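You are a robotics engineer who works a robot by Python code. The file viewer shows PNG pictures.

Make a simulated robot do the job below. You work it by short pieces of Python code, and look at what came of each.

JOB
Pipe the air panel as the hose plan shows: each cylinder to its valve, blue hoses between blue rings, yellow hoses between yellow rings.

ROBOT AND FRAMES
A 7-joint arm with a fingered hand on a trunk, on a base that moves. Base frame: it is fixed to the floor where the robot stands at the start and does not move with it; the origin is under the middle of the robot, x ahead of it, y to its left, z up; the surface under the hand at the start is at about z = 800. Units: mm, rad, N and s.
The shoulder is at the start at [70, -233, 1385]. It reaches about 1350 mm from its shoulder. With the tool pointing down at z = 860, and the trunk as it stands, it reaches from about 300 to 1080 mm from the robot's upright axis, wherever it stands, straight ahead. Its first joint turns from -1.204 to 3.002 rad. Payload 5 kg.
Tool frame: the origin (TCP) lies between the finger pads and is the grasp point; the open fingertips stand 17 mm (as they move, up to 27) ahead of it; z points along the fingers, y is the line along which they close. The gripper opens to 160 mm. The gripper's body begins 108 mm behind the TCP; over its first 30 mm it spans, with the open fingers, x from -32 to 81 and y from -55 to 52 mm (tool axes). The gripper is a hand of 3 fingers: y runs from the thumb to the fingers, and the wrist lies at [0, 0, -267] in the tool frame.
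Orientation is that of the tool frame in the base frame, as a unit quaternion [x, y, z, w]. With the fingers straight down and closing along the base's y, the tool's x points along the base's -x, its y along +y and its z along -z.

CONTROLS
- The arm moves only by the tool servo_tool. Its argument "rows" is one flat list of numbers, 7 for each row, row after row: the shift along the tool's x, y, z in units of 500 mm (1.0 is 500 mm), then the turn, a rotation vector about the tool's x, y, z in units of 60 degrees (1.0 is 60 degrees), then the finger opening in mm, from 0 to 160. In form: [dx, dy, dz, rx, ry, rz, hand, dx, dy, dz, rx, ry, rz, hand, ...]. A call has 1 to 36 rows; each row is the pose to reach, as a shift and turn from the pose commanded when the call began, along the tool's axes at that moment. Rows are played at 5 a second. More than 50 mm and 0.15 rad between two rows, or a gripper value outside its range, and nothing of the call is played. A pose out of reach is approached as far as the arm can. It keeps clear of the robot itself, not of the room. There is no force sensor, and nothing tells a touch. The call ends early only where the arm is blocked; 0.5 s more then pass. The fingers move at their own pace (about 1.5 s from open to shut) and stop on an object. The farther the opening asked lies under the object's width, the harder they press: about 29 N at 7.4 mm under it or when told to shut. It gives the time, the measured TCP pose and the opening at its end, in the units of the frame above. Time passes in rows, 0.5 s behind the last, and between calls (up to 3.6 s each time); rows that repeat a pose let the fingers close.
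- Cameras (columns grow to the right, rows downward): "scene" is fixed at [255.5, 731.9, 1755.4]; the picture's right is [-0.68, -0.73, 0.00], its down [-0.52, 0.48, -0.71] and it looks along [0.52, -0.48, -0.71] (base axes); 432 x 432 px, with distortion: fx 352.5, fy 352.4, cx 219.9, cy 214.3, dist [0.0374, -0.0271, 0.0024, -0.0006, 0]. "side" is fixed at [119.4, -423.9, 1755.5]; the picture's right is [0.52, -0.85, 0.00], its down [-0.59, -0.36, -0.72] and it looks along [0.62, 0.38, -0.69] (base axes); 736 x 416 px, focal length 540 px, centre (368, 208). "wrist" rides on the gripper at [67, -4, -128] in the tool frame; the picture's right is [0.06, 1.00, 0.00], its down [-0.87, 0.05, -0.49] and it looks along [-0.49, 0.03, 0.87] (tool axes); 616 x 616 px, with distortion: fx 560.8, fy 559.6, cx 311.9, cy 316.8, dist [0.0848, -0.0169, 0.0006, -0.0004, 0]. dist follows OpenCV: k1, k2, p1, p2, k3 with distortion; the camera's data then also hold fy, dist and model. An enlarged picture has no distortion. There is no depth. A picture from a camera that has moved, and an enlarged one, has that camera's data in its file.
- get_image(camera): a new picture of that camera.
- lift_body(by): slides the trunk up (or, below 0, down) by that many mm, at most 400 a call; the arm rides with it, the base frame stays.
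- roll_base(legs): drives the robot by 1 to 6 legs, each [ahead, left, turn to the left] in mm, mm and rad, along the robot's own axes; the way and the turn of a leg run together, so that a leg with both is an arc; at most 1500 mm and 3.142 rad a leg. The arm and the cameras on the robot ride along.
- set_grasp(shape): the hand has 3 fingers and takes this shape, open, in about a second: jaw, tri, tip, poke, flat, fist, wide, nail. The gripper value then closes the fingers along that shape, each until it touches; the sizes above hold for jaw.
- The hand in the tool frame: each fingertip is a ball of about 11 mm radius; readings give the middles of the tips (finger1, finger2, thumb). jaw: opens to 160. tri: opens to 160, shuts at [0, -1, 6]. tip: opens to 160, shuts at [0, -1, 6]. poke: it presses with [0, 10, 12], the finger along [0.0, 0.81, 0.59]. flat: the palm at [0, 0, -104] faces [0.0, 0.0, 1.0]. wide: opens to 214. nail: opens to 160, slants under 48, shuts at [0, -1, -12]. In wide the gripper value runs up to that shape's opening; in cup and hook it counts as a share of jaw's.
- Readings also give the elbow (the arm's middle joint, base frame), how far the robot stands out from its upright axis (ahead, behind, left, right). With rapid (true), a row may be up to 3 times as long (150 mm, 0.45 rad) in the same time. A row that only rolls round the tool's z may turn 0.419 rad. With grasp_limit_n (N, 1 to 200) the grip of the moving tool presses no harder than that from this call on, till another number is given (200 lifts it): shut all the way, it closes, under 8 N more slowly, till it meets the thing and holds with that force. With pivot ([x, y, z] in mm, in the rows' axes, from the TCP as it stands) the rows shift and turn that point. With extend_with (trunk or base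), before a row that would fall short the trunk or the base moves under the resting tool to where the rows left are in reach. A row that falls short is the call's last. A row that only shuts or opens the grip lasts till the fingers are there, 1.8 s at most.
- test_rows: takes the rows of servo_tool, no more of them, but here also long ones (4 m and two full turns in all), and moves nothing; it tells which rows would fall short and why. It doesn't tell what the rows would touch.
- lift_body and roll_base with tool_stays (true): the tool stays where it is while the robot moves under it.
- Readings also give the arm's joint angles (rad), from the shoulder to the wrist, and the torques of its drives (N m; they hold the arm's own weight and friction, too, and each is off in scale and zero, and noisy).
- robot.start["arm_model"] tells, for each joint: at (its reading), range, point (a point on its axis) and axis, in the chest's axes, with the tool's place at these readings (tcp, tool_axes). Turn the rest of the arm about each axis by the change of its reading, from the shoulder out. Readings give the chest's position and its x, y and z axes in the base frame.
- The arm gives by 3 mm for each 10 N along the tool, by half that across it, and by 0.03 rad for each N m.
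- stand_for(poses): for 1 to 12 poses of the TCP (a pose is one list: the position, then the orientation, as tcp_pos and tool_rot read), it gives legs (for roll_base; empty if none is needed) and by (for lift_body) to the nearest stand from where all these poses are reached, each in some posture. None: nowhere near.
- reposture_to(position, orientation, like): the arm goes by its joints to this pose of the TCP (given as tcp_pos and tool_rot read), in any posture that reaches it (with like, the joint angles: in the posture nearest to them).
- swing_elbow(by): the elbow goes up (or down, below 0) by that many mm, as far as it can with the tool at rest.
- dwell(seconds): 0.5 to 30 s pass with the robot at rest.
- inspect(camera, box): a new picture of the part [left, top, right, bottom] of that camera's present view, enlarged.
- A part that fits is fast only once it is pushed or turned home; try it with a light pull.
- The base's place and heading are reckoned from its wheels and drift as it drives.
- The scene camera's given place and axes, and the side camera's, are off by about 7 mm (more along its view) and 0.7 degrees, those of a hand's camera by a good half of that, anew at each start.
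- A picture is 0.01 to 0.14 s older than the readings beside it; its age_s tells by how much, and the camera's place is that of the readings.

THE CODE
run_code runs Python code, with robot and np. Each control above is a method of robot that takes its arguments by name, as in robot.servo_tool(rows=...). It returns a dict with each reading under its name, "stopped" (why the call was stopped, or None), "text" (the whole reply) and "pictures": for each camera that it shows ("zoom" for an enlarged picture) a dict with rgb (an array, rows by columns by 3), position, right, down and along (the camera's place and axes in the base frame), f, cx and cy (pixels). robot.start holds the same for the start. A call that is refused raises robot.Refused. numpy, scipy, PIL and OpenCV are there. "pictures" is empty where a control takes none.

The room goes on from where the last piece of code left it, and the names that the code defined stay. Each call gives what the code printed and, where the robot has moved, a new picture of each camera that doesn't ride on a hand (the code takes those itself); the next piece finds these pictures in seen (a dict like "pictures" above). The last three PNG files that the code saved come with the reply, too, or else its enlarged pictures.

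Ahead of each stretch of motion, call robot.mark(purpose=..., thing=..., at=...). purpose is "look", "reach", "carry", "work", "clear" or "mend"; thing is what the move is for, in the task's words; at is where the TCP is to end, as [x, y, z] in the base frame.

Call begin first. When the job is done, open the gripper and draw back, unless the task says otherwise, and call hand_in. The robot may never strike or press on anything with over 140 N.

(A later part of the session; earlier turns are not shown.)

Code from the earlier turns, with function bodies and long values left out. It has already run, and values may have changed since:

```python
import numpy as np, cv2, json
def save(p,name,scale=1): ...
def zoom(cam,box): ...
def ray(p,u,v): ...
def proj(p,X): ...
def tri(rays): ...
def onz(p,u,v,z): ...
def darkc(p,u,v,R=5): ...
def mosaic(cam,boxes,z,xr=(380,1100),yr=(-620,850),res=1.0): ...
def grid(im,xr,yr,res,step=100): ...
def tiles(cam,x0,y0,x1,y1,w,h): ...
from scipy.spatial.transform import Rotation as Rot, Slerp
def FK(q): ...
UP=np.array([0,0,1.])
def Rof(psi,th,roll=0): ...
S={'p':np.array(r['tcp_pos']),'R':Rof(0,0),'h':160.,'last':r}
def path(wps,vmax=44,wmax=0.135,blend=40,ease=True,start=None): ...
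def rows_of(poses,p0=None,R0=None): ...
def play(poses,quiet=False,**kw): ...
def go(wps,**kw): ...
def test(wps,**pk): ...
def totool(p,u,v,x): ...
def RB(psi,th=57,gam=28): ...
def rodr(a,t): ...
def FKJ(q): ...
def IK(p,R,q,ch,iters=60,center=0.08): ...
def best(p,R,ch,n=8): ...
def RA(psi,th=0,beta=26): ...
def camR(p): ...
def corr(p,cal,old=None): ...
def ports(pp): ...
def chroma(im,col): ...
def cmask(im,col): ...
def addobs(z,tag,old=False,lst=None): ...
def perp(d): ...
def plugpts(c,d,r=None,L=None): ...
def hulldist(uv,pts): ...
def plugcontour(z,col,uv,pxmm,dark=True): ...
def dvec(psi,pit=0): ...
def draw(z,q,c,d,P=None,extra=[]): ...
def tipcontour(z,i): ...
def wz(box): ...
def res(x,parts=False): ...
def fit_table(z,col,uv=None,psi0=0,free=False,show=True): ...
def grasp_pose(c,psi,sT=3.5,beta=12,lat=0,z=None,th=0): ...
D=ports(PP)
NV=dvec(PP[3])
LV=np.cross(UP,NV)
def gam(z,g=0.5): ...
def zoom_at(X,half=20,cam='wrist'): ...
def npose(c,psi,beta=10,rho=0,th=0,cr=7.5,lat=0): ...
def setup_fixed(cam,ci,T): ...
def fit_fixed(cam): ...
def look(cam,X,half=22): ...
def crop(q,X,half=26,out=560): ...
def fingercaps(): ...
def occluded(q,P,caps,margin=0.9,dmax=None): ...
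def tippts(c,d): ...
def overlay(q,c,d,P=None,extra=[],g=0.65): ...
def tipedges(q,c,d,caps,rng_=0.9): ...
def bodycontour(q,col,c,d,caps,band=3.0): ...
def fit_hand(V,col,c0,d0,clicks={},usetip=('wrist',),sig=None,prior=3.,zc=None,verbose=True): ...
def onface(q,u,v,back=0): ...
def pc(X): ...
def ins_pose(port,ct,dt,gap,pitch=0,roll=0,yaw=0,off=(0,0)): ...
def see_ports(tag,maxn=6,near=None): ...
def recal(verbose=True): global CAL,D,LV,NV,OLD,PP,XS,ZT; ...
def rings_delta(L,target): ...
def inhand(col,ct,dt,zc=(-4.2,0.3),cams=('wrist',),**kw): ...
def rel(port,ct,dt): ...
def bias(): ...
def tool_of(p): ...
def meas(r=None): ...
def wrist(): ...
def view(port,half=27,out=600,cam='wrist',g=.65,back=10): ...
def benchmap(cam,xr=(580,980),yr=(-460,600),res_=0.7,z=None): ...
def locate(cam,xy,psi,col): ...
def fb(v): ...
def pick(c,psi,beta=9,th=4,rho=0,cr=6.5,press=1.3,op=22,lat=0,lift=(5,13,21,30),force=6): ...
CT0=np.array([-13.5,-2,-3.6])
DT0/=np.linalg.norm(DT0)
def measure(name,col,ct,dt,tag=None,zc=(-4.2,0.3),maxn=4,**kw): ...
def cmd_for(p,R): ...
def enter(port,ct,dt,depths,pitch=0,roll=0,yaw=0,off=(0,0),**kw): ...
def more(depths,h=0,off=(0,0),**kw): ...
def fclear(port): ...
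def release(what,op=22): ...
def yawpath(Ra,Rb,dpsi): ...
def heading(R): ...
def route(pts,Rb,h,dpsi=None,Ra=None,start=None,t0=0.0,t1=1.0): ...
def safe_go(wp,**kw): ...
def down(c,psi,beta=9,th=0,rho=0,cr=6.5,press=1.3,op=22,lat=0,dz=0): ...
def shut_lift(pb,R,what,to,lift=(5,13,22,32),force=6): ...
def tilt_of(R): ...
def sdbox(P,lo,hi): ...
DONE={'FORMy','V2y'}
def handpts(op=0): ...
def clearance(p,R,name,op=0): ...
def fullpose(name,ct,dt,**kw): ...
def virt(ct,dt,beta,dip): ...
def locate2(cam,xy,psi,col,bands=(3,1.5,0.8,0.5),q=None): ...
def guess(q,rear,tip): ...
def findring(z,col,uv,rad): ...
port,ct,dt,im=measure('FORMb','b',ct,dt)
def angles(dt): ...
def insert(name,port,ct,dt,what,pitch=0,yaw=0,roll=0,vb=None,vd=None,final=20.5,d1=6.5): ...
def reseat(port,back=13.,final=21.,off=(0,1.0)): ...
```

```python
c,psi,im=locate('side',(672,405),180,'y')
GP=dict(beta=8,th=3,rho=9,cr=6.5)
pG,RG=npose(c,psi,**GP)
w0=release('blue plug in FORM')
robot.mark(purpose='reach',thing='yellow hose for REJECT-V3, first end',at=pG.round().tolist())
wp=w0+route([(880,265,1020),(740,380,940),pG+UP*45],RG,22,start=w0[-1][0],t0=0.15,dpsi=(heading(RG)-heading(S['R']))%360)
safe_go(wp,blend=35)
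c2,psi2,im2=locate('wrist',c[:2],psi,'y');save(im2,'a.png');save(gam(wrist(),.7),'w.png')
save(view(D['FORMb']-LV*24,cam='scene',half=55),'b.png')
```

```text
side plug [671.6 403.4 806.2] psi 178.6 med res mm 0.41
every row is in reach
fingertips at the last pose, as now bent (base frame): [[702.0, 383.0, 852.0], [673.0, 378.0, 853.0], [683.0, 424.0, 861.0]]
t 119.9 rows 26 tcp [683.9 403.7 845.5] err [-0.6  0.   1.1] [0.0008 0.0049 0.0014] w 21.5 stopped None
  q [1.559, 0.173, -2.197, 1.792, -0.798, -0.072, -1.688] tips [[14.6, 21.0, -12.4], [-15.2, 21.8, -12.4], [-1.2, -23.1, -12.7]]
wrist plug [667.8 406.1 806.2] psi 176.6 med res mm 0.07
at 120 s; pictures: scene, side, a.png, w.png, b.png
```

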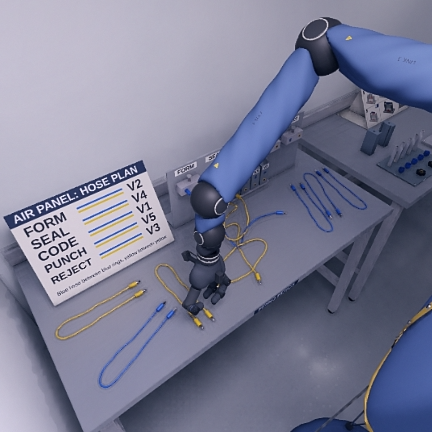

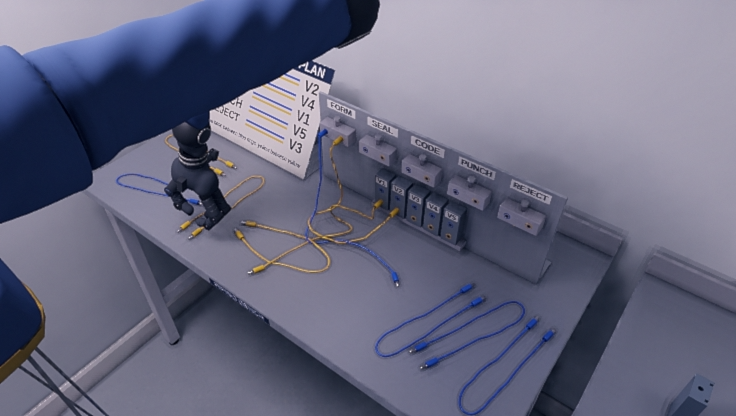

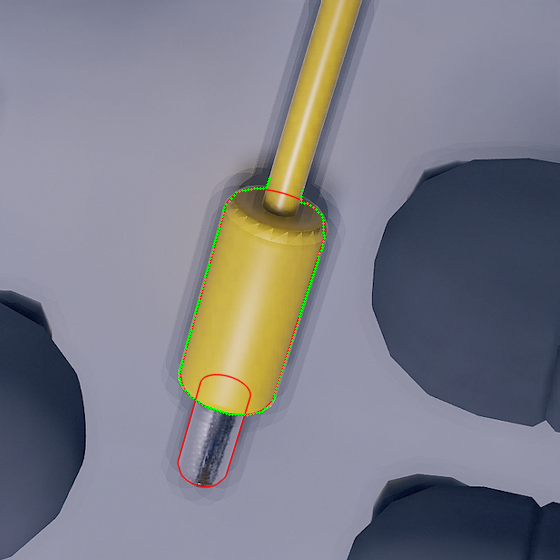

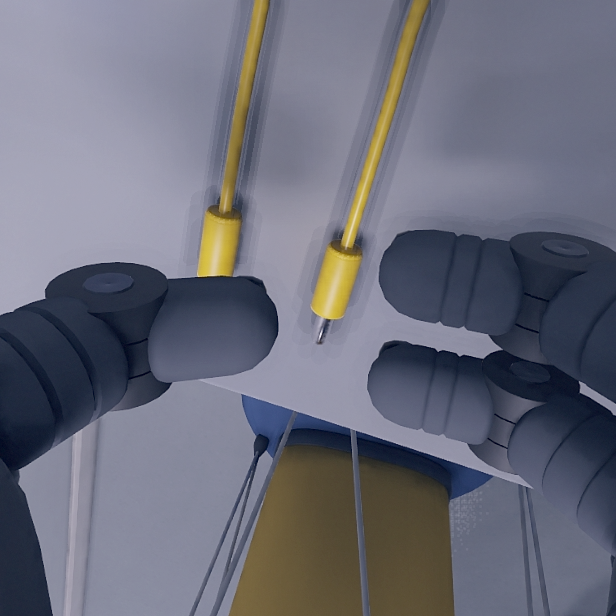

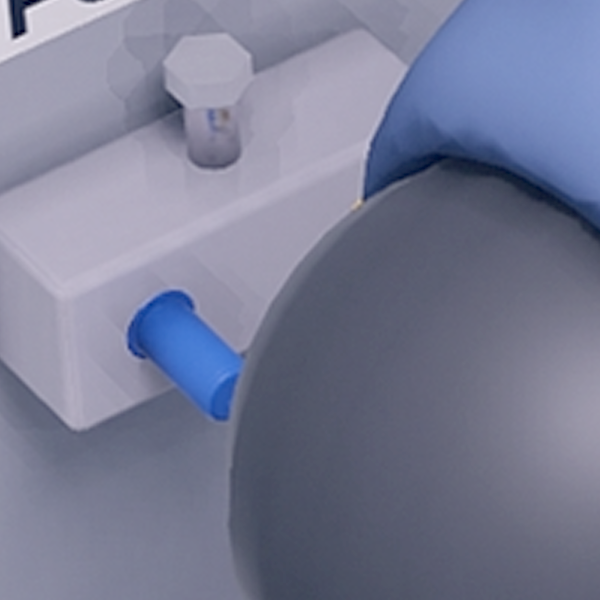

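```python
def pinch(c,psi,force=6,**gp):
    ps,pb,R=down(c,psi,**gp);op=gp.get('op',22)
    play(ps+[(pb,R,op),(pb,R,0),(pb,R,0)],grasp_limit_n=force)
    t=np.array(S['last']['fingertips']);gap=t[1,1]-t[2,1];print('pinch gap %.1f'%gap)
    return gap>21,pb,R
def gap_now():
    t=np.array(S['last']['fingertips']);return t[1,1]-t[2,1]
ok,pb,R=pinch(c2,psi2,**GP)
save(gam(wz([220,240,420,440]),.65),'b.png')
if ok:
    robot.mark(purpose='carry',thing='yellow hose, first end to V3',at=(D['V3y']-NV*25).round().tolist())
    play([(pb+UP*dz,R,0) for dz in (5,13,22,34)])
    print(gap_now())
    ct,dt,im,V=inhand('y',CT0,DT0);save(im,'a.png')
```

```text
t 123.4 rows 7 tcp [683.9 402.4 801.4] err [ 0.7 -1.6  1.4] [-0.0021  0.0035  0.0027] w 0.6 stopped None
  q [1.456, 0.185, -2.162, 1.728, -0.824, -0.127, -1.73] tips [[14.2, 6.7, -11.7], [-14.4, 12.1, -11.8], [0.3, -15.2, -13.8]]
pinch gap 27.3
t 124.6 rows 4 tcp [682.  404.1 833.6] err [-1.2  0.1 -0.4] [-0.0021  0.0035  0.0027] w 0.0 stopped None
  q [1.492, 0.199, -2.138, 1.773, -0.853, -0.115, -1.7] tips [[14.2, 6.7, -11.7], [-15.2, 11.9, -11.3], [0.7, -14.0, -12.7]]
25.9
in hand c [-13.49  -2.05  -3.77] beta 3.6 dip 4.6 tip [-38.85  -3.64  -1.72] z@pinch -4.3 | world yaw -179.6 pitch -0.8 off [[-0.0, 0.0]]
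at 125 s; pictures: scene, side, b.png, a.png
```

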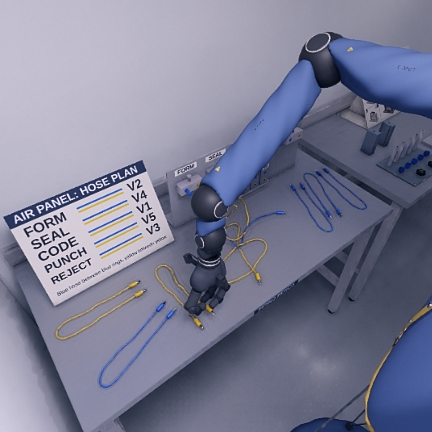

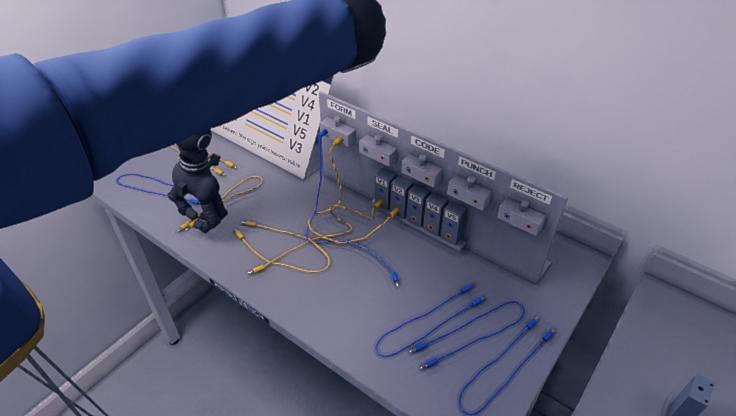

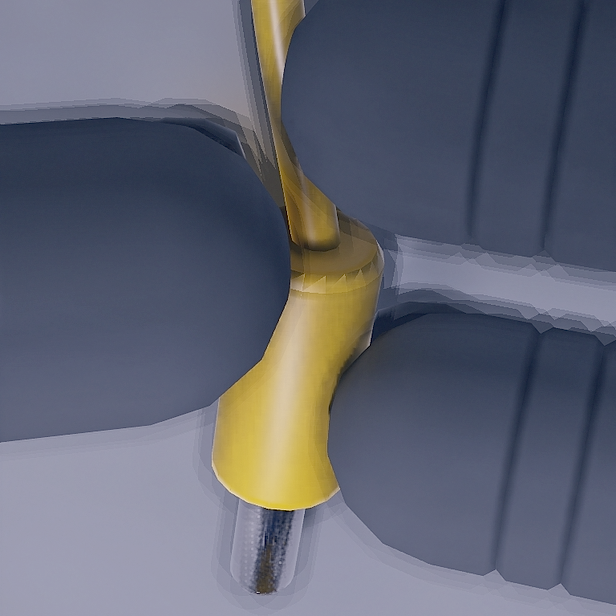

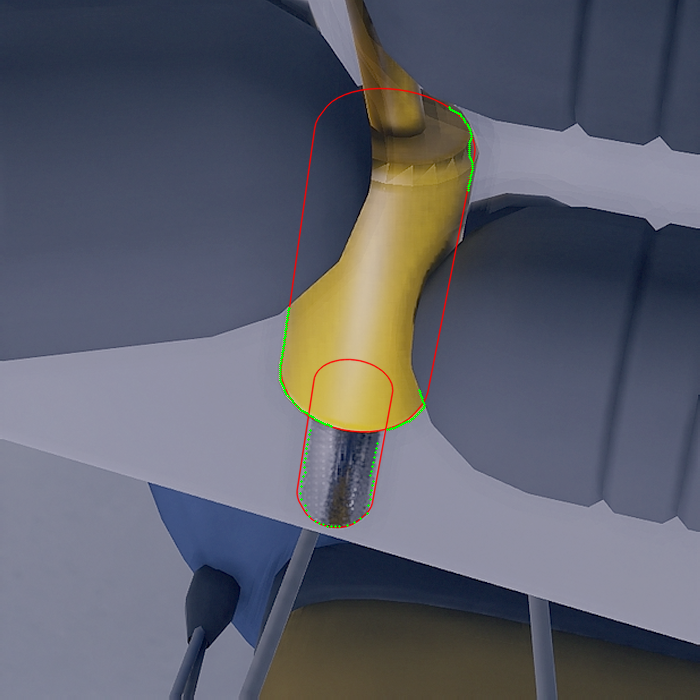

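```python
pI,RI=ins_pose(D['V3y'],ct,dt,13,pitch=5,roll=7);print(tilt_of(RI),clearance(*fullpose('V3y',ct,dt,pitch=5,roll=7),'V3y'))
wp=route([(705,370,950),(770,120,975),(835,-25,905),pI-NV*30+UP*6],RI,0,dpsi=-((heading(S['R'])-heading(RI))%360),t0=0.05,t1=0.9)+[(pI,RI,0)]
safe_go(wp,vmax=38,blend=35,grasp_limit_n=200)
port,ct,dt,im=measure('V3y','y',ct,dt);save(im,'a.png')
save(gam(zoom('scene',[110,140,320,350]),.7),'c.png',2)
```

```text
9.568306879279694 {'thumb': (12.3, 41.8), 'front': (0.9, 5.0), 'rear': (29.7, 15.2), 'palm': (10.4, 99.0), 'box': (-1.4, 99.0), 'wrist': (11.4, 99.0)}
every row is in reach
fingertips at the last pose, as now bent (base frame): [[885.0, -25.0, 850.0], [915.0, -20.0, 855.0], [899.0, -45.0, 852.0]]
t 131.3 rows 28 tcp [901.9 -30.4 841. ] err [ 0.3 -0.5  0.4] [ 0.0018 -0.0018  0.0019] w 0.0 stopped None
  q [1.372, 0.831, -1.881, 1.567, -0.899, -0.169, 0.719] tips [[15.1, 1.6, -12.2], [-14.9, 11.9, -10.1], [-0.5, -11.8, -13.1]]
   V3y seen minus model on face (left,up): [-0.43  0.25]
   V3b seen minus model on face (left,up): [-0.48  0.28]
   V4y seen minus model on face (left,up): [-0.17  0.63]
   V2b seen minus model on face (left,up): [-0.41  0.3 ]
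in hand c [-13.04  -0.99  -3.69] beta 7.5 dip 4.7 tip [-38.24  -4.29  -1.59] z@pinch -4.2 | world yaw -8.8 pitch 4.4 off [[0.0, -0.0]]
port shift [ 0.2  -0.38  0.15]
tip vs port: depth -13.6 left -0.30 up -0.18 | yaw -3.6 pitch 4.4
at 132 s; pictures: scene, side, a.png, c.png
```

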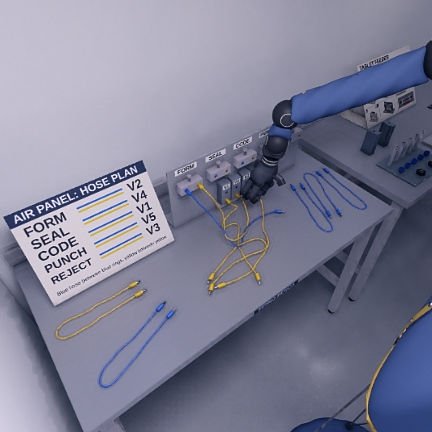

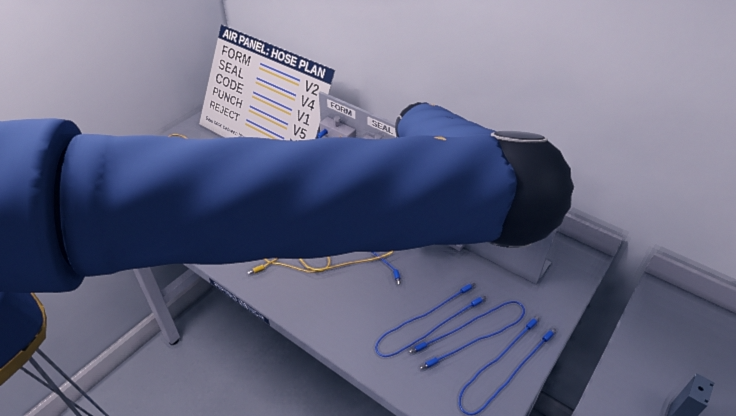

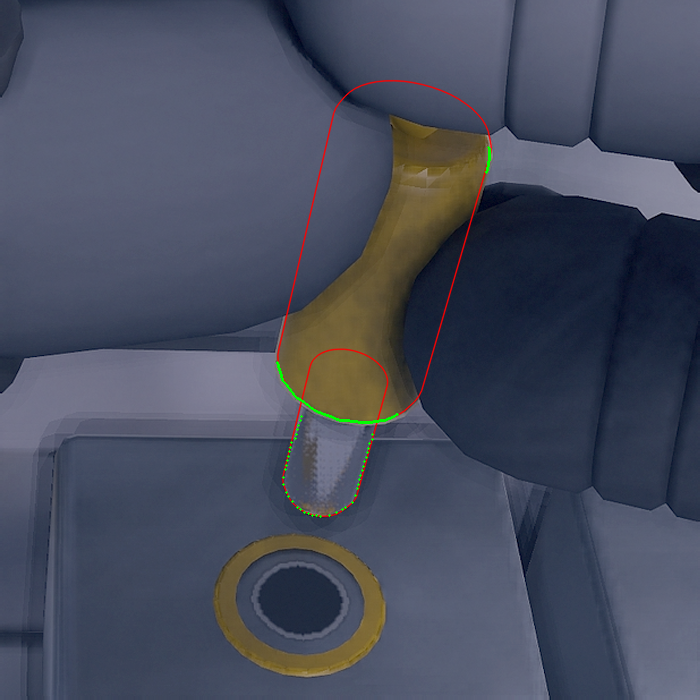

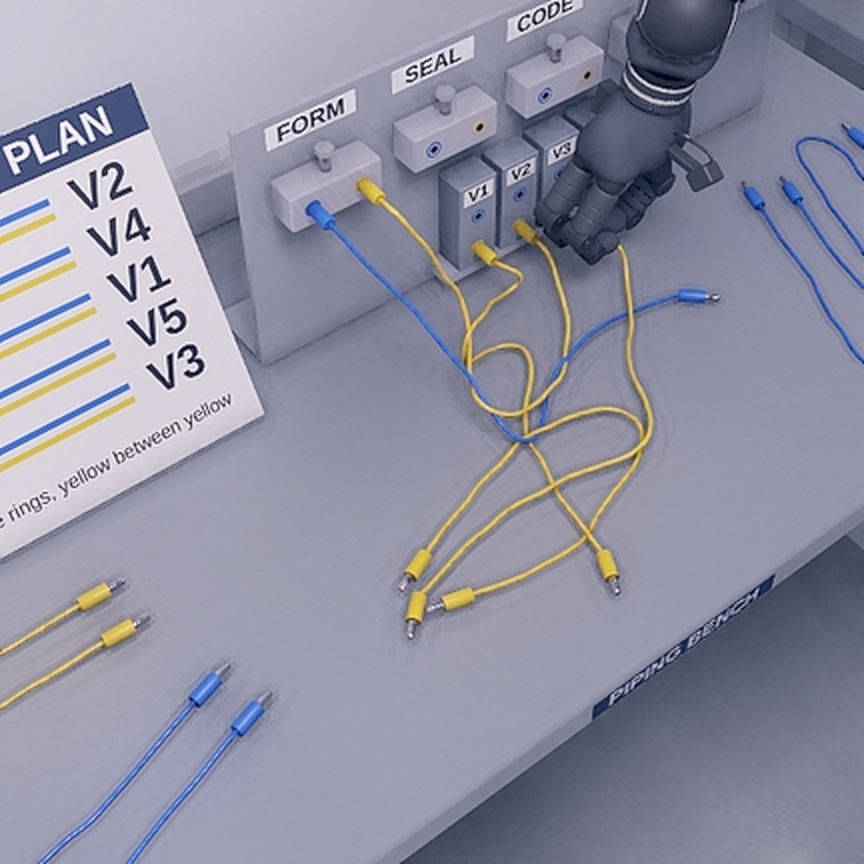

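```python
insert('V3y',port,ct,dt,'push the yellow plug into V3',pitch=5,yaw=0,roll=7,vb=8.5,vd=10.5)
```

```text
at entry {'thumb': (16.9, 44.0), 'front': (8.7, 5.7), 'rear': (36.8, 22.8), 'palm': (15.6, 99.0), 'box': (5.6, 99.0), 'wrist': (18.7, 99.0)}
at home {'thumb': (8.0, 44.0), 'front': (-0.0, 8.3), 'rear': (27.9, 18.6), 'palm': (8.5, 99.0), 'box': (-1.4, 99.0), 'wrist': (12.4, 99.0)}
t 133.7 rows 4 tcp [919.3 -33.6 839.9] err [-2.1  0.3 -0.6] [ 0.0024  0.0029 -0.0017] w 0.0 stopped None
  q [1.375, 0.81, -1.885, 1.515, -0.894, -0.14, 0.639] tips [[15.1, 1.6, -12.2], [-14.9, 11.9, -10.1], [-0.5, -11.8, -13.1]]
  dtorque [ 2.3  1.3  2.1 -3.4  0.8 -1.1 -0.1]
tip vs port: depth 4.5 left 0.53 up -1.36 | yaw -0.3 pitch 4.9
t 135.2 rows 4 tcp [931.5 -34.6 841.1] err [-3.8  0.5 -1.9] [0.0013 0.0045 0.0045] w 0.0 stopped None
  q [1.372, 0.808, -1.876, 1.494, -0.878, -0.127, 0.613] tips [[15.1, 1.6, -12.2], [-14.9, 11.9, -10.1], [-0.5, -11.8, -13.1]]
  dtorque [ 8.3  0.6  9.4 -6.7  2.4 -3.1  0.1]
tip vs port: depth 15.3 left 0.83 up -2.48 | yaw 0.1 pitch -0.3
front finger to face 0.4
at 135 s; pictures: scene, side, a.png
```

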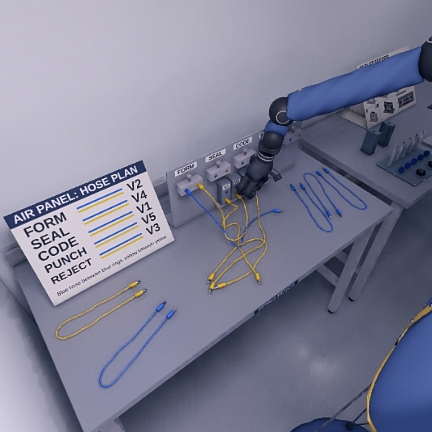

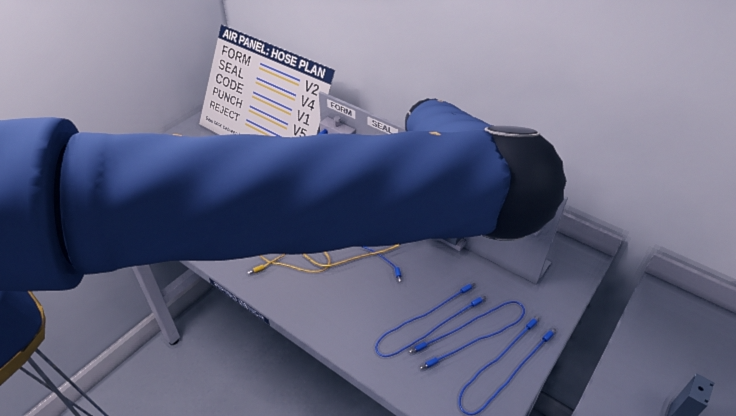

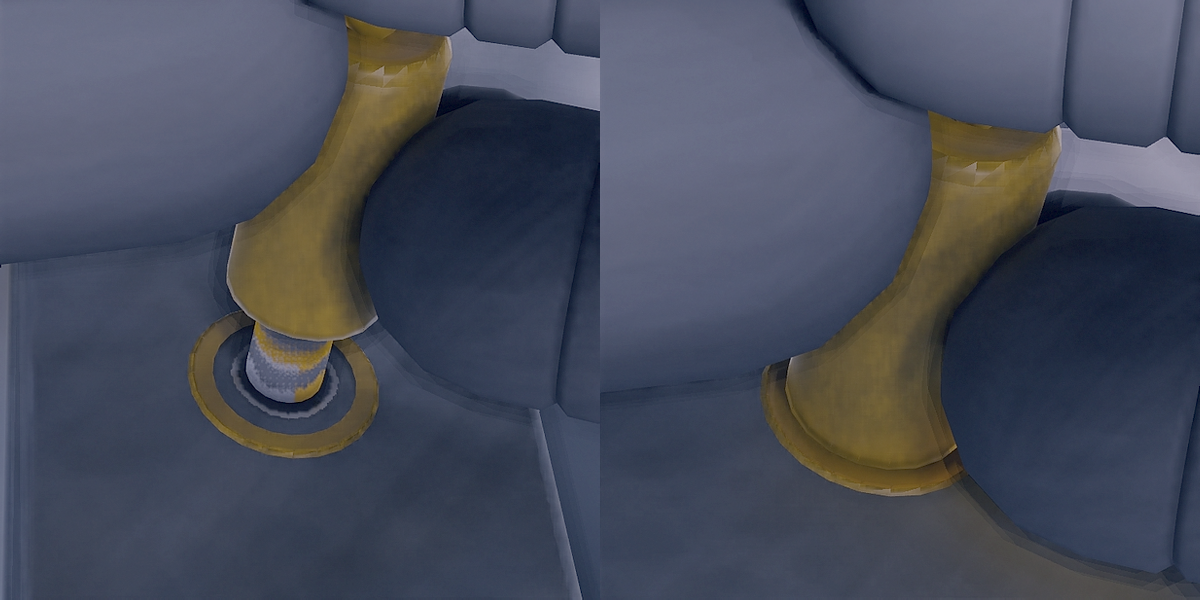

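```python
more((17,13),quiet=True,off=(0,-0.7));DONE.add('V3y');save(view(port,half=18),'a.png')
save(benchmap('scene',(600,960),(-150,450),0.45),'m1.png')
```

```text
dtorque [-0.7 -0.1 -1.9 -0.5 -0.4  0.4 -0. ]
at 136 s; pictures: scene, side, a.png, m1.png
```

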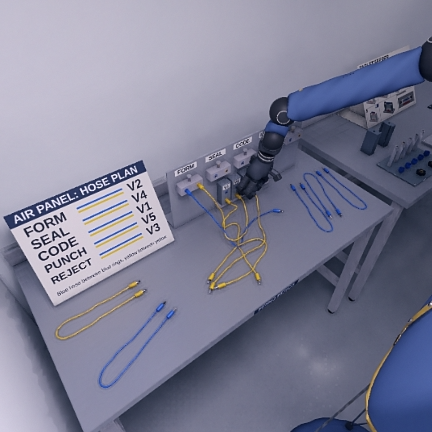

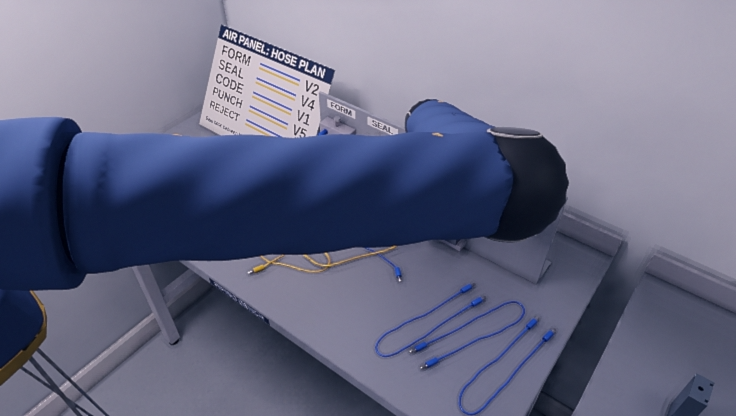

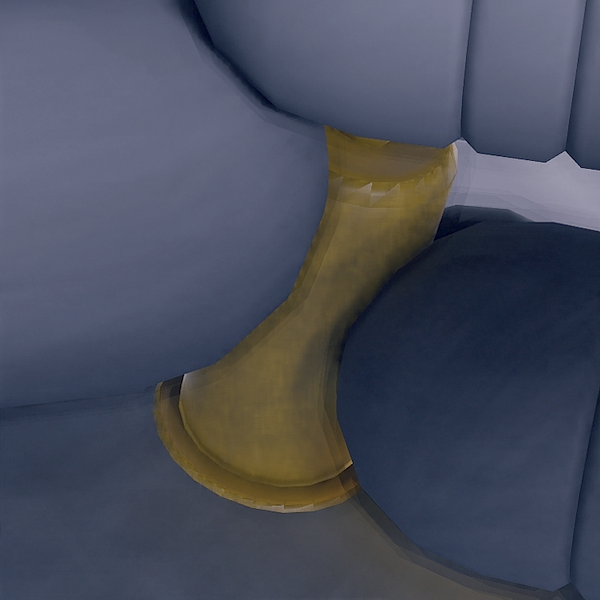

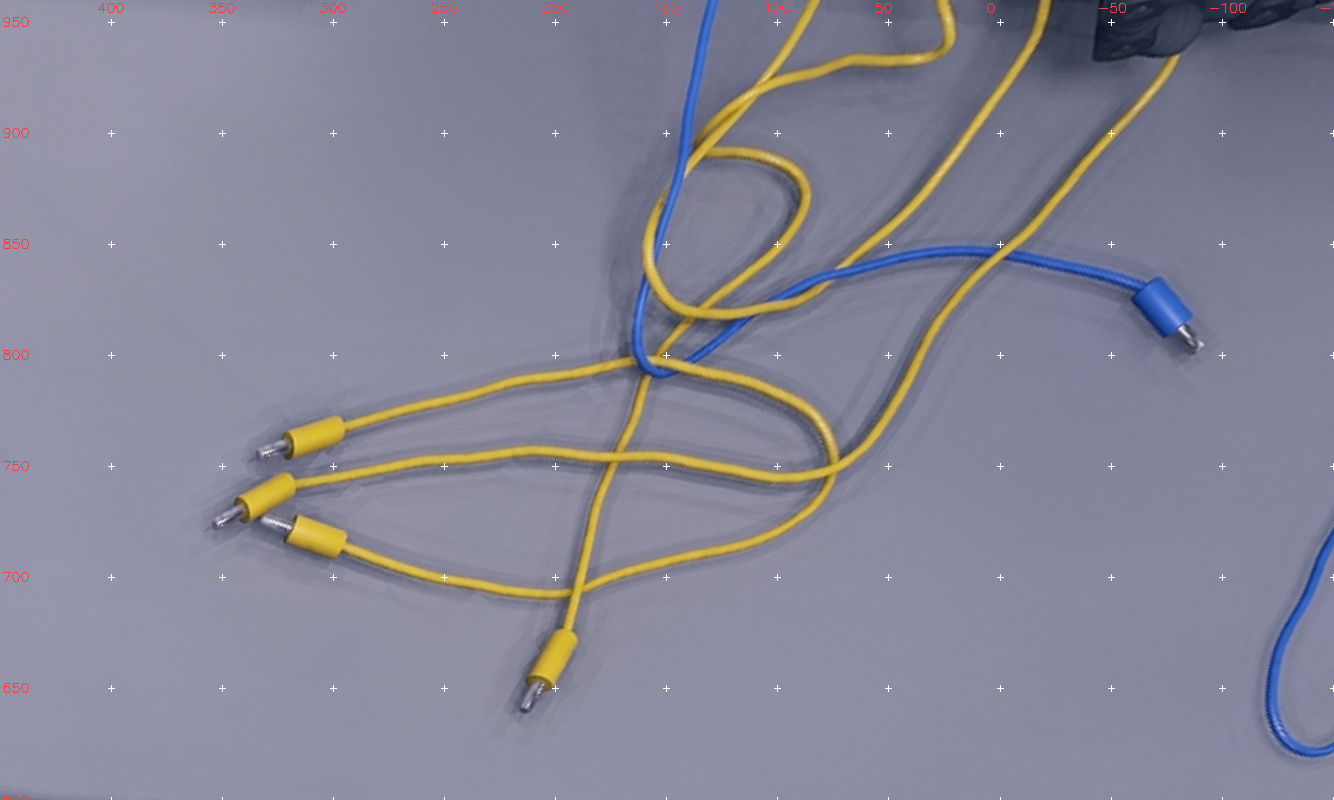

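```python
c,psi,im=locate('scene',(822,-73),-125,'b')
GP=dict(beta=3,th=3,rho=0,cr=6.5)
pG,RG=npose(c,psi,**GP)
w0=release('yellow plug in V3')
robot.mark(purpose='reach',thing='blue hose FORM-V2, second end',at=pG.round().tolist())
wp=w0+route([(850,-45,905),pG+UP*80+[-5,0,0],pG+UP*45],RG,22,start=w0[-1][0],t0=0.25)
safe_go(wp,blend=25)
c2,psi2,im2=locate('wrist',c[:2],psi,'b');save(im2,'a.png');save(gam(wrist(),.7),'w.png')
save(view(D['V2y'],cam='scene',half=70),'b.png')
```

```text
scene plug [820.5 -70.7 806.2] psi -139.7 med res mm 0.15
every row is in reach
fingertips at the last pose, as now bent (base frame): [[857.0, -68.0, 855.0], [835.0, -88.0, 857.0], [816.0, -46.0, 858.0]]
t 141.9 rows 21 tcp [834.  -64.5 842.8] err [ 2.8 -1.3 -1.7] [ 0.0104 -0.0018  0.0107] w 22.8 stopped None
  q [1.035, 0.81, -1.3, 1.518, -1.466, -0.354, 3.025] tips [[13.8, 22.3, -10.9], [-14.8, 21.8, -12.0], [-0.4, -22.7, -12.7]]
wrist plug [821.  -70.2 806.2] psi -139.5 med res mm 0.12
at 142 s; pictures: scene, side, a.png, w.png, b.png
```

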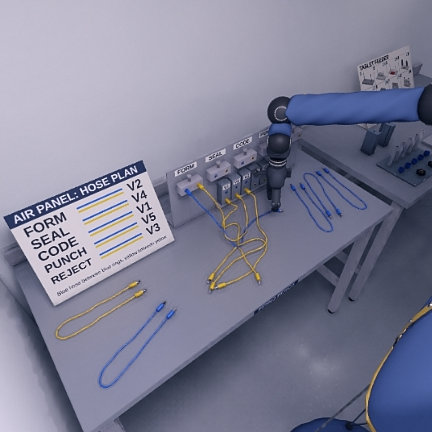

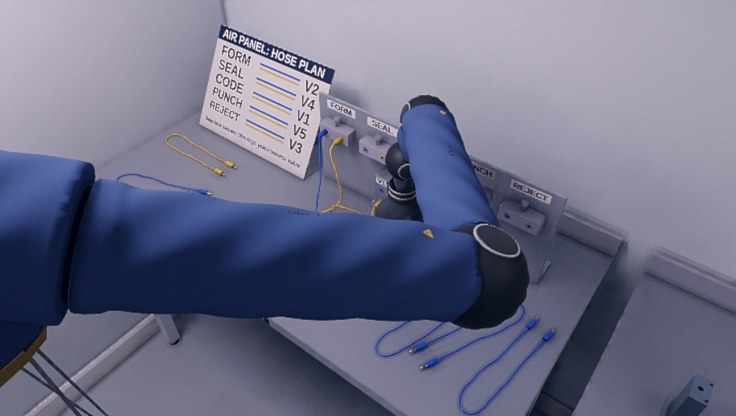

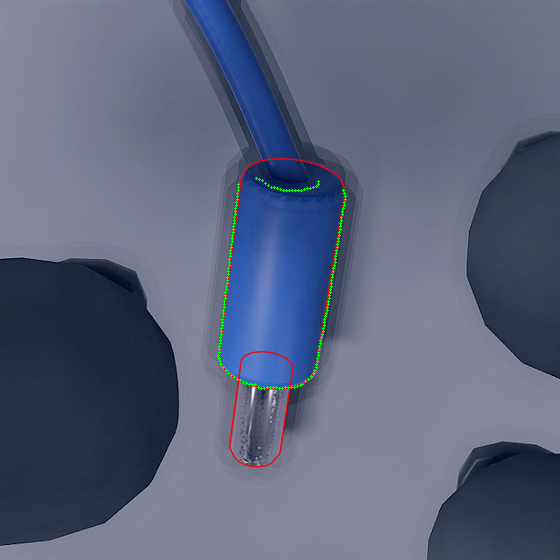

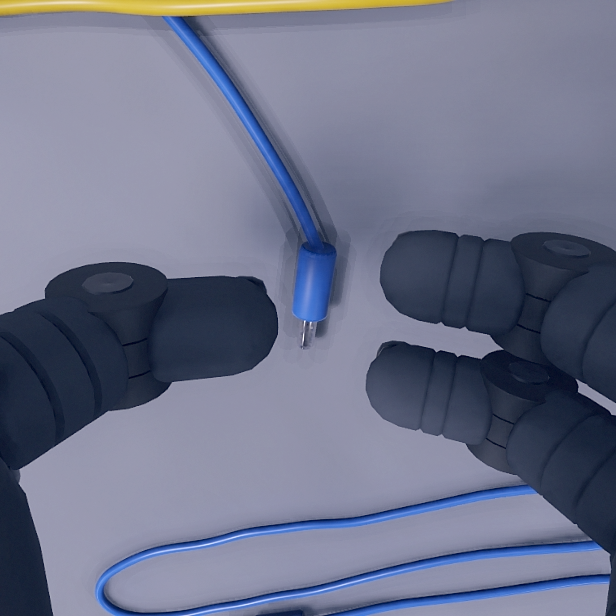

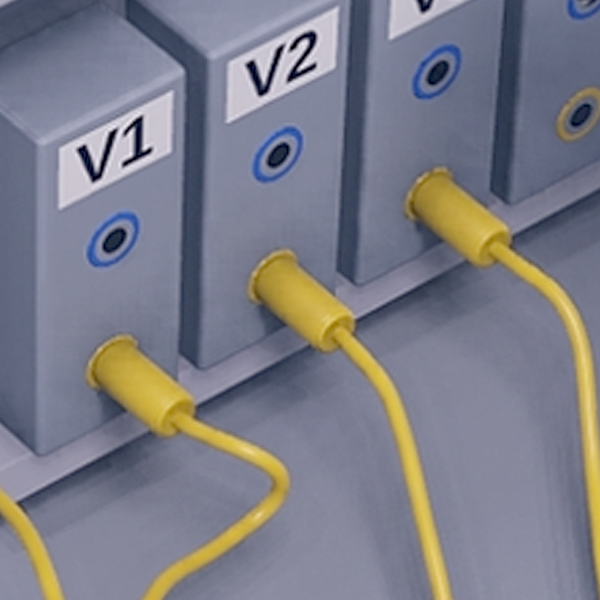

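```python
GP=dict(beta=4.5,th=3,rho=0,cr=6.5)
ps,pb,R=down(c2,psi2,**GP);bp=S['p']-meas()[0];bp[2]=0
pa=ps[-1][0]-bp
safe_go([(pa+UP*16,R,22),(pa,R,22)],vmax=22,blend=10)
c3,psi3,im=locate('wrist',c2[:2],psi2,'b');save(gam(wz([170,150,490,470]),.65),'a.png',1.2)
ps,pb,R=down(c3,psi3,**GP);print(pb-S['p'],Rot.from_matrix(R@S['R'].T).as_rotvec())
```

```text
every row is in reach
fingertips at the last pose, as now bent (base frame): [[858.0, -67.0, 812.0], [837.0, -88.0, 813.0], [816.0, -46.0, 814.0]]
t 143.0 rows 4 tcp [831.  -63.3 801. ] err [-0.5 -0.9  0.4] [ 0.0011  0.0028 -0.0027] w 22.8 stopped None
  q [1.073, 0.796, -1.449, 1.475, -1.347, -0.323, 2.993] tips [[13.8, 22.3, -10.9], [-14.8, 21.8, -12.0], [-0.4, -22.7, -12.7]]
wrist plug [822.3 -69.4 806.2] psi -139.4 med res mm 0.05
[ 1.41538841  1.06026079 -1.03490297] [-0.          0.          0.00257443]
at 143 s; pictures: scene, side, a.png
```

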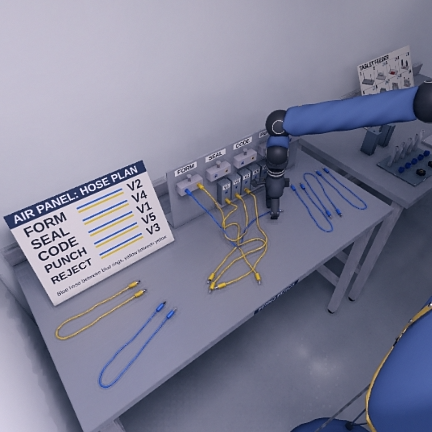

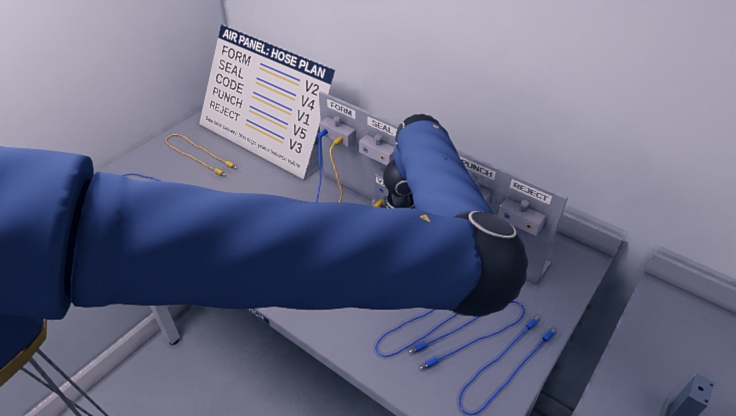

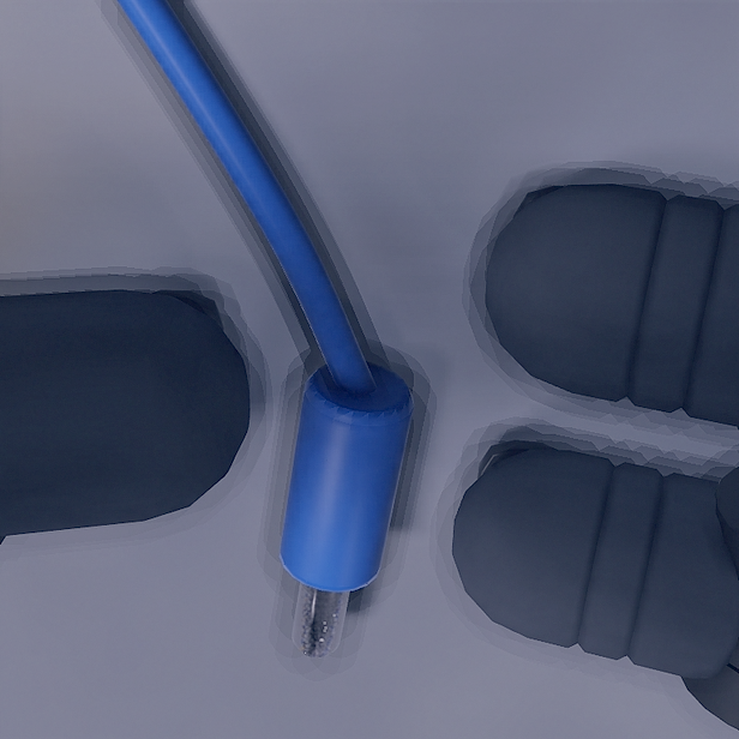

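```python
pb[:2]=(pb[:2]+S['p'][:2])/2
play([(pb,R,22),(pb,R,0),(pb,R,0)],grasp_limit_n=6);print(gap_now())
robot.mark(purpose='carry',thing='blue hose, second end to V2',at=(D['V2b']-NV*25).round().tolist())
Zr=lambda a:Rot.from_rotvec([0,0,np.radians(a)]).as_matrix()
play([(pb+UP*dz,Zr(a)@R,0) for dz,a in ((5,0),(13,2),(23,6),(35,12))]);print(gap_now())
ct,dt,im,V=inhand('b',CT0,DT0);save(im,'b.png')
if gap_now()>21:
    pI,RI=ins_pose(D['V2b'],ct,dt,13,pitch=max(0,8-angles(dt)[1]),roll=0)
    wp=route([(830,-45,890),(850,15,915),pI-NV*28+UP*6],RI,0,t1=0.95)+[(pI,RI,0)]
    safe_go(wp,vmax=35,blend=25,grasp_limit_n=200)
    port,ct,dt,im=measure('V2b','b',ct,dt);save(im,'a.png')
    save(gam(zoom('scene',[160,140,320,300]),.7),'c.png',2)
```

```text
t 144.7 rows 3 tcp [832.4 -62.4 799.2] err [ 0.2 -0.5 -0.4] [ 0.0011  0.0028 -0.0052] w 1.8 stopped None
  q [1.073, 0.794, -1.447, 1.473, -1.347, -0.323, 2.993] tips [[15.5, 8.1, -13.2], [-15.3, 11.1, -11.7], [-0.5, -14.1, -13.9]]
25.2
t 146.0 rows 4 tcp [832.8 -61.7 835.2] err [0.6 0.2 0.6] [ 0.0012 -0.0037  0.0004] w 0.7 stopped None
  q [1.162, 0.817, -1.534, 1.539, -1.344, -0.284, 2.84] tips [[14.9, 6.9, -13.2], [-14.5, 11.1, -10.7], [0.1, -13.6, -13.4]]
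24.7
in hand c [-14.6   -3.1   -3.84] beta 20.0 dip 3.2 tip [-38.52 -11.81  -2.41] z@pinch -4.3 | world yaw -142.9 pitch -0.6 off [[-0.0, 0.0]]
every row is in reach
fingertips at the last pose, as now bent (base frame): [[886.0, 17.0, 889.0], [914.0, 29.0, 891.0], [906.0, 2.0, 892.0]]
t 150.7 rows 21 tcp [905.2  14.1 879.2] err [ 1.  -0.1  0.7] [ 0.0025  0.003  -0.0066] w 0.3 stopped None
  q [1.497, 0.717, -1.97, 1.6, -1.026, -0.175, 0.614] tips [[15.0, 0.3, -15.0], [-14.5, 11.1, -10.7], [-0.5, -11.5, -12.6]]
   V2b seen minus model on face (left,up): [-0.2   1.29]
   V1b seen minus model on face (left,up): [-0.26  1.2 ]
in hand c [-13.97  -2.33  -3.88] beta 24.6 dip 2.2 tip [-37.13 -12.95  -2.88] z@pinch -4.2 | world yaw -10.0 pitch 5.4 off [[0.0, -0.0]]
port shift [ 0.43 -0.08  0.91]
tip vs port: depth -13.4 left -1.32 up -1.30 | yaw -4.9 pitch 5.4
at 151 s; pictures: scene, side, b.png, a.png, c.png
```

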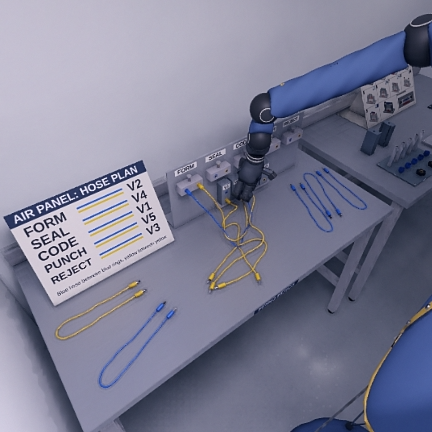

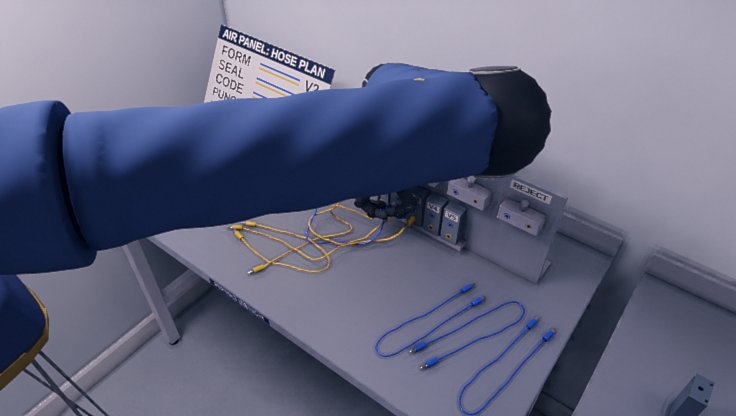

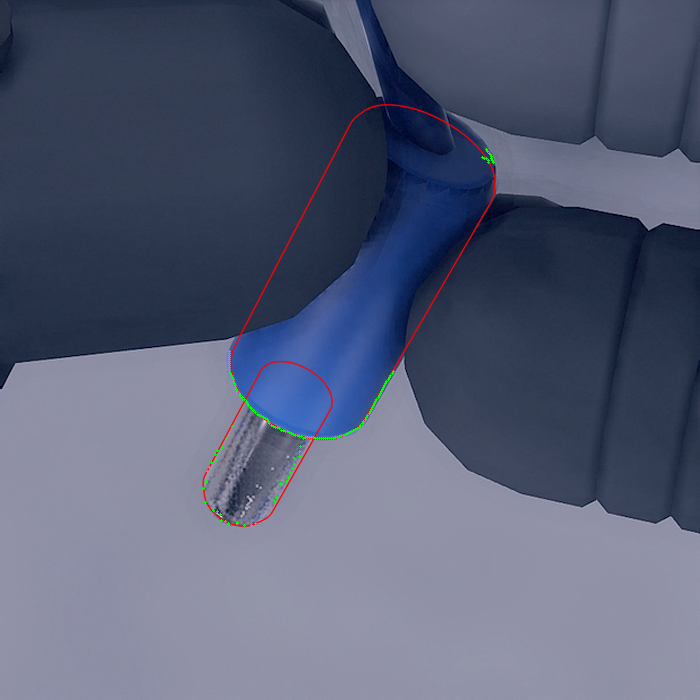

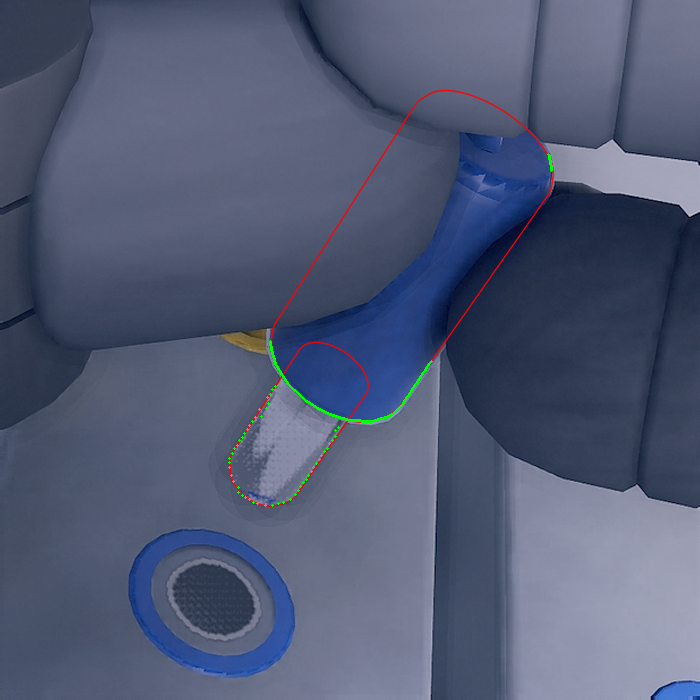

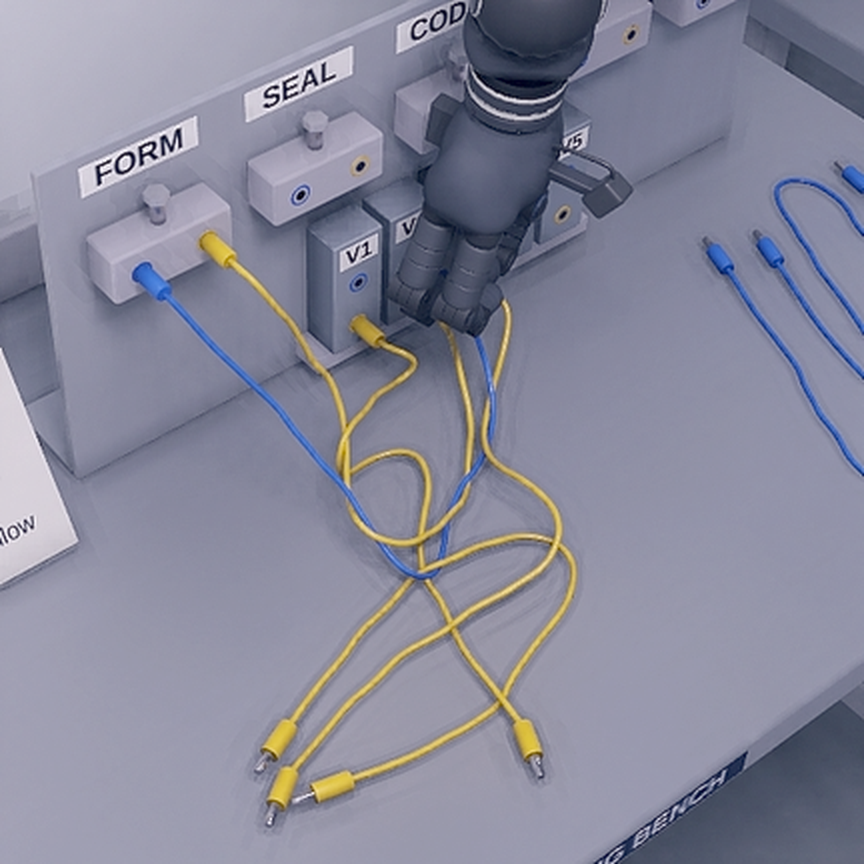

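```python
def best_virtual(name,ct,dt,roll,need=2.0,betas=None,dips=None):
    b,dp=angles(dt);out=[]
    for vb in betas or np.arange(b,min(b,8)-0.1,-2):
        for vd in dips or np.arange(dp,16,1.5):
            cv,dv=virt(ct,dt,vb,vd);cl=clearance(*ins_pose(D[name],cv,dv,-16.5,roll=roll),name)
            m=min(cl['thumb'][0],cl['palm'][0],cl['wrist'][0],cl['box'][0]+3)
            if m>=need: out.append((np.hypot(vb-b,vd-dp),round(vb,1),round(vd,1),cl))
    return min(out,key=lambda t:t[0]) if out else None
o=best_virtual('V2b',ct,dt,0);print(o)
print(clearance(*ins_pose(D['V2b'],ct,dt,-6.5,pitch=6,yaw=-5),'V2b'))
insert('V2b',port,ct,dt,'push the blue plug into V2',pitch=6,yaw=-5,roll=0,vb=o[1],vd=o[2],final=21.5)
```

```text
(np.float64(13.200378782444085), np.float64(16.6), np.float64(12.7), {'thumb': (3.8, 28.8), 'front': (2.3, 30.9), 'rear': (28.0, 25.4), 'palm': (4.4, 99.0), 'box': (7.5, 99.0), 'wrist': (32.6, 99.0)})
{'thumb': (7.1, 26.2), 'front': (12.0, 27.7), 'rear': (37.2, 28.0), 'palm': (3.1, 99.0), 'box': (10.6, 99.0), 'wrist': (30.0, 99.0)}
at entry {'thumb': (7.1, 26.2), 'front': (12.0, 27.7), 'rear': (37.2, 28.0), 'palm': (3.1, 99.0), 'box': (10.6, 99.0), 'wrist': (30.0, 99.0)}
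at home {'thumb': (4.8, 28.8), 'front': (3.3, 30.9), 'rear': (29.0, 25.7), 'palm': (5.4, 99.0), 'box': (8.1, 99.0), 'wrist': (33.4, 99.0)}
t 151.9 rows 4 tcp [921.6  14.9 879.3] err [-2.6  1.  -0.4] [0.0028 0.0005 0.0013] w 0.3 stopped None
  q [1.496, 0.693, -1.969, 1.56, -1.031, -0.178, 0.6] tips [[14.4, 3.2, -13.4], [-15.5, 11.7, -10.4], [0.6, -11.4, -12.1]]
  dtorque [ 4.2  0.3  3.5 -3.4  0.8 -1.5  0.1]
tip vs port: depth 3.0 left 0.82 up -0.63 | yaw -4.7 pitch 6.2
entry not clean
at 152 s; pictures: scene, side, a.png
```

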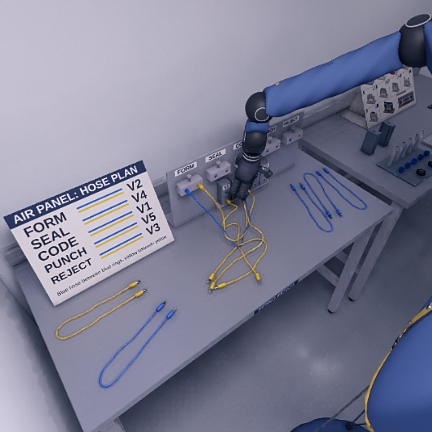

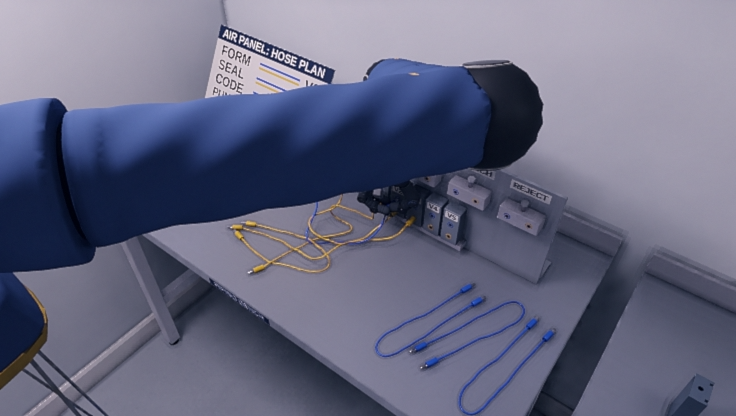

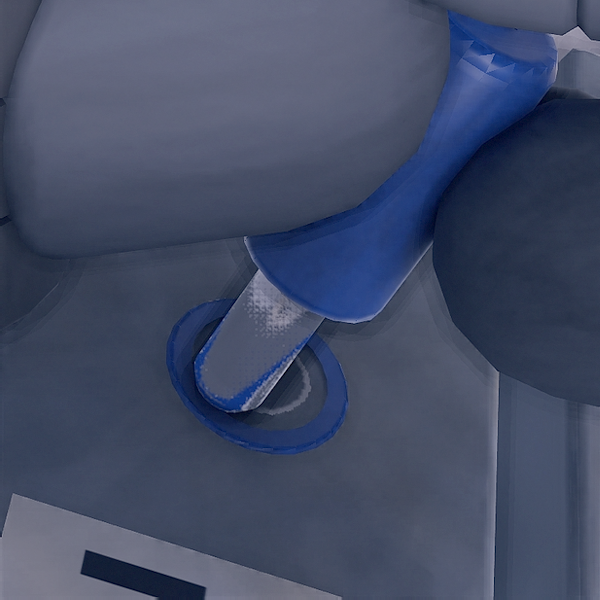

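```python
robot.mark(purpose='mend',thing='blue plug at V2',at=(S['p']-NV*13).round().tolist())
print('before',port,ct,dt)
ctx,dtx,imx,Vx=inhand('b',ct,dt,usetip=('wrist',))
more((1,-4,-7.5))
port,ct,dt,im=measure('V2b','b',ctx,dtx);save(np.hstack([imx,im]),'a.png')
```

```text
before [957.08935803  11.38706432 887.43216392] [-13.96917436  -2.33190421  -3.87811246] [-0.90834414 -0.41639563  0.03905895]
in hand c [-10.43  -3.52  -6.64] beta 40.3 dip -32.6 tip [-26.82 -17.42 -20.36] z@pinch -4.2 | world yaw -28.1 pitch 40.3 off [[-0.0, -0.0]]
t 153.1 rows 3 tcp [912.1  14.8 880.3] err [ 1.8 -0.4  0.6] [ 0.0034 -0.0035 -0.0007] w 0.3 stopped None
  q [1.494, 0.707, -1.965, 1.592, -1.035, -0.195, 0.614] tips [[14.8, 1.4, -13.9], [-15.5, 11.7, -10.4], [0.1, -10.7, -12.0]]
  dtorque [ 1.9  0.7  1.9  0.2 -0.2  0.  -0.1]
   V1b seen minus model on face (left,up): [-0.38 -0.76]
in hand c [-8.99 -3.04 -7.27] beta 55.6 dip -49.2 tip [-18.42 -16.78 -26.57] z@pinch -4.2 | world yaw -48.4 pitch 55.7 off [[0.0, -0.0]]
port shift [-0.19 -0.48 -0.56]
tip vs port: depth -26.8 left -10.16 up 22.76 | yaw -43.3 pitch 55.7
at 153 s; pictures: scene, side, a.png
```

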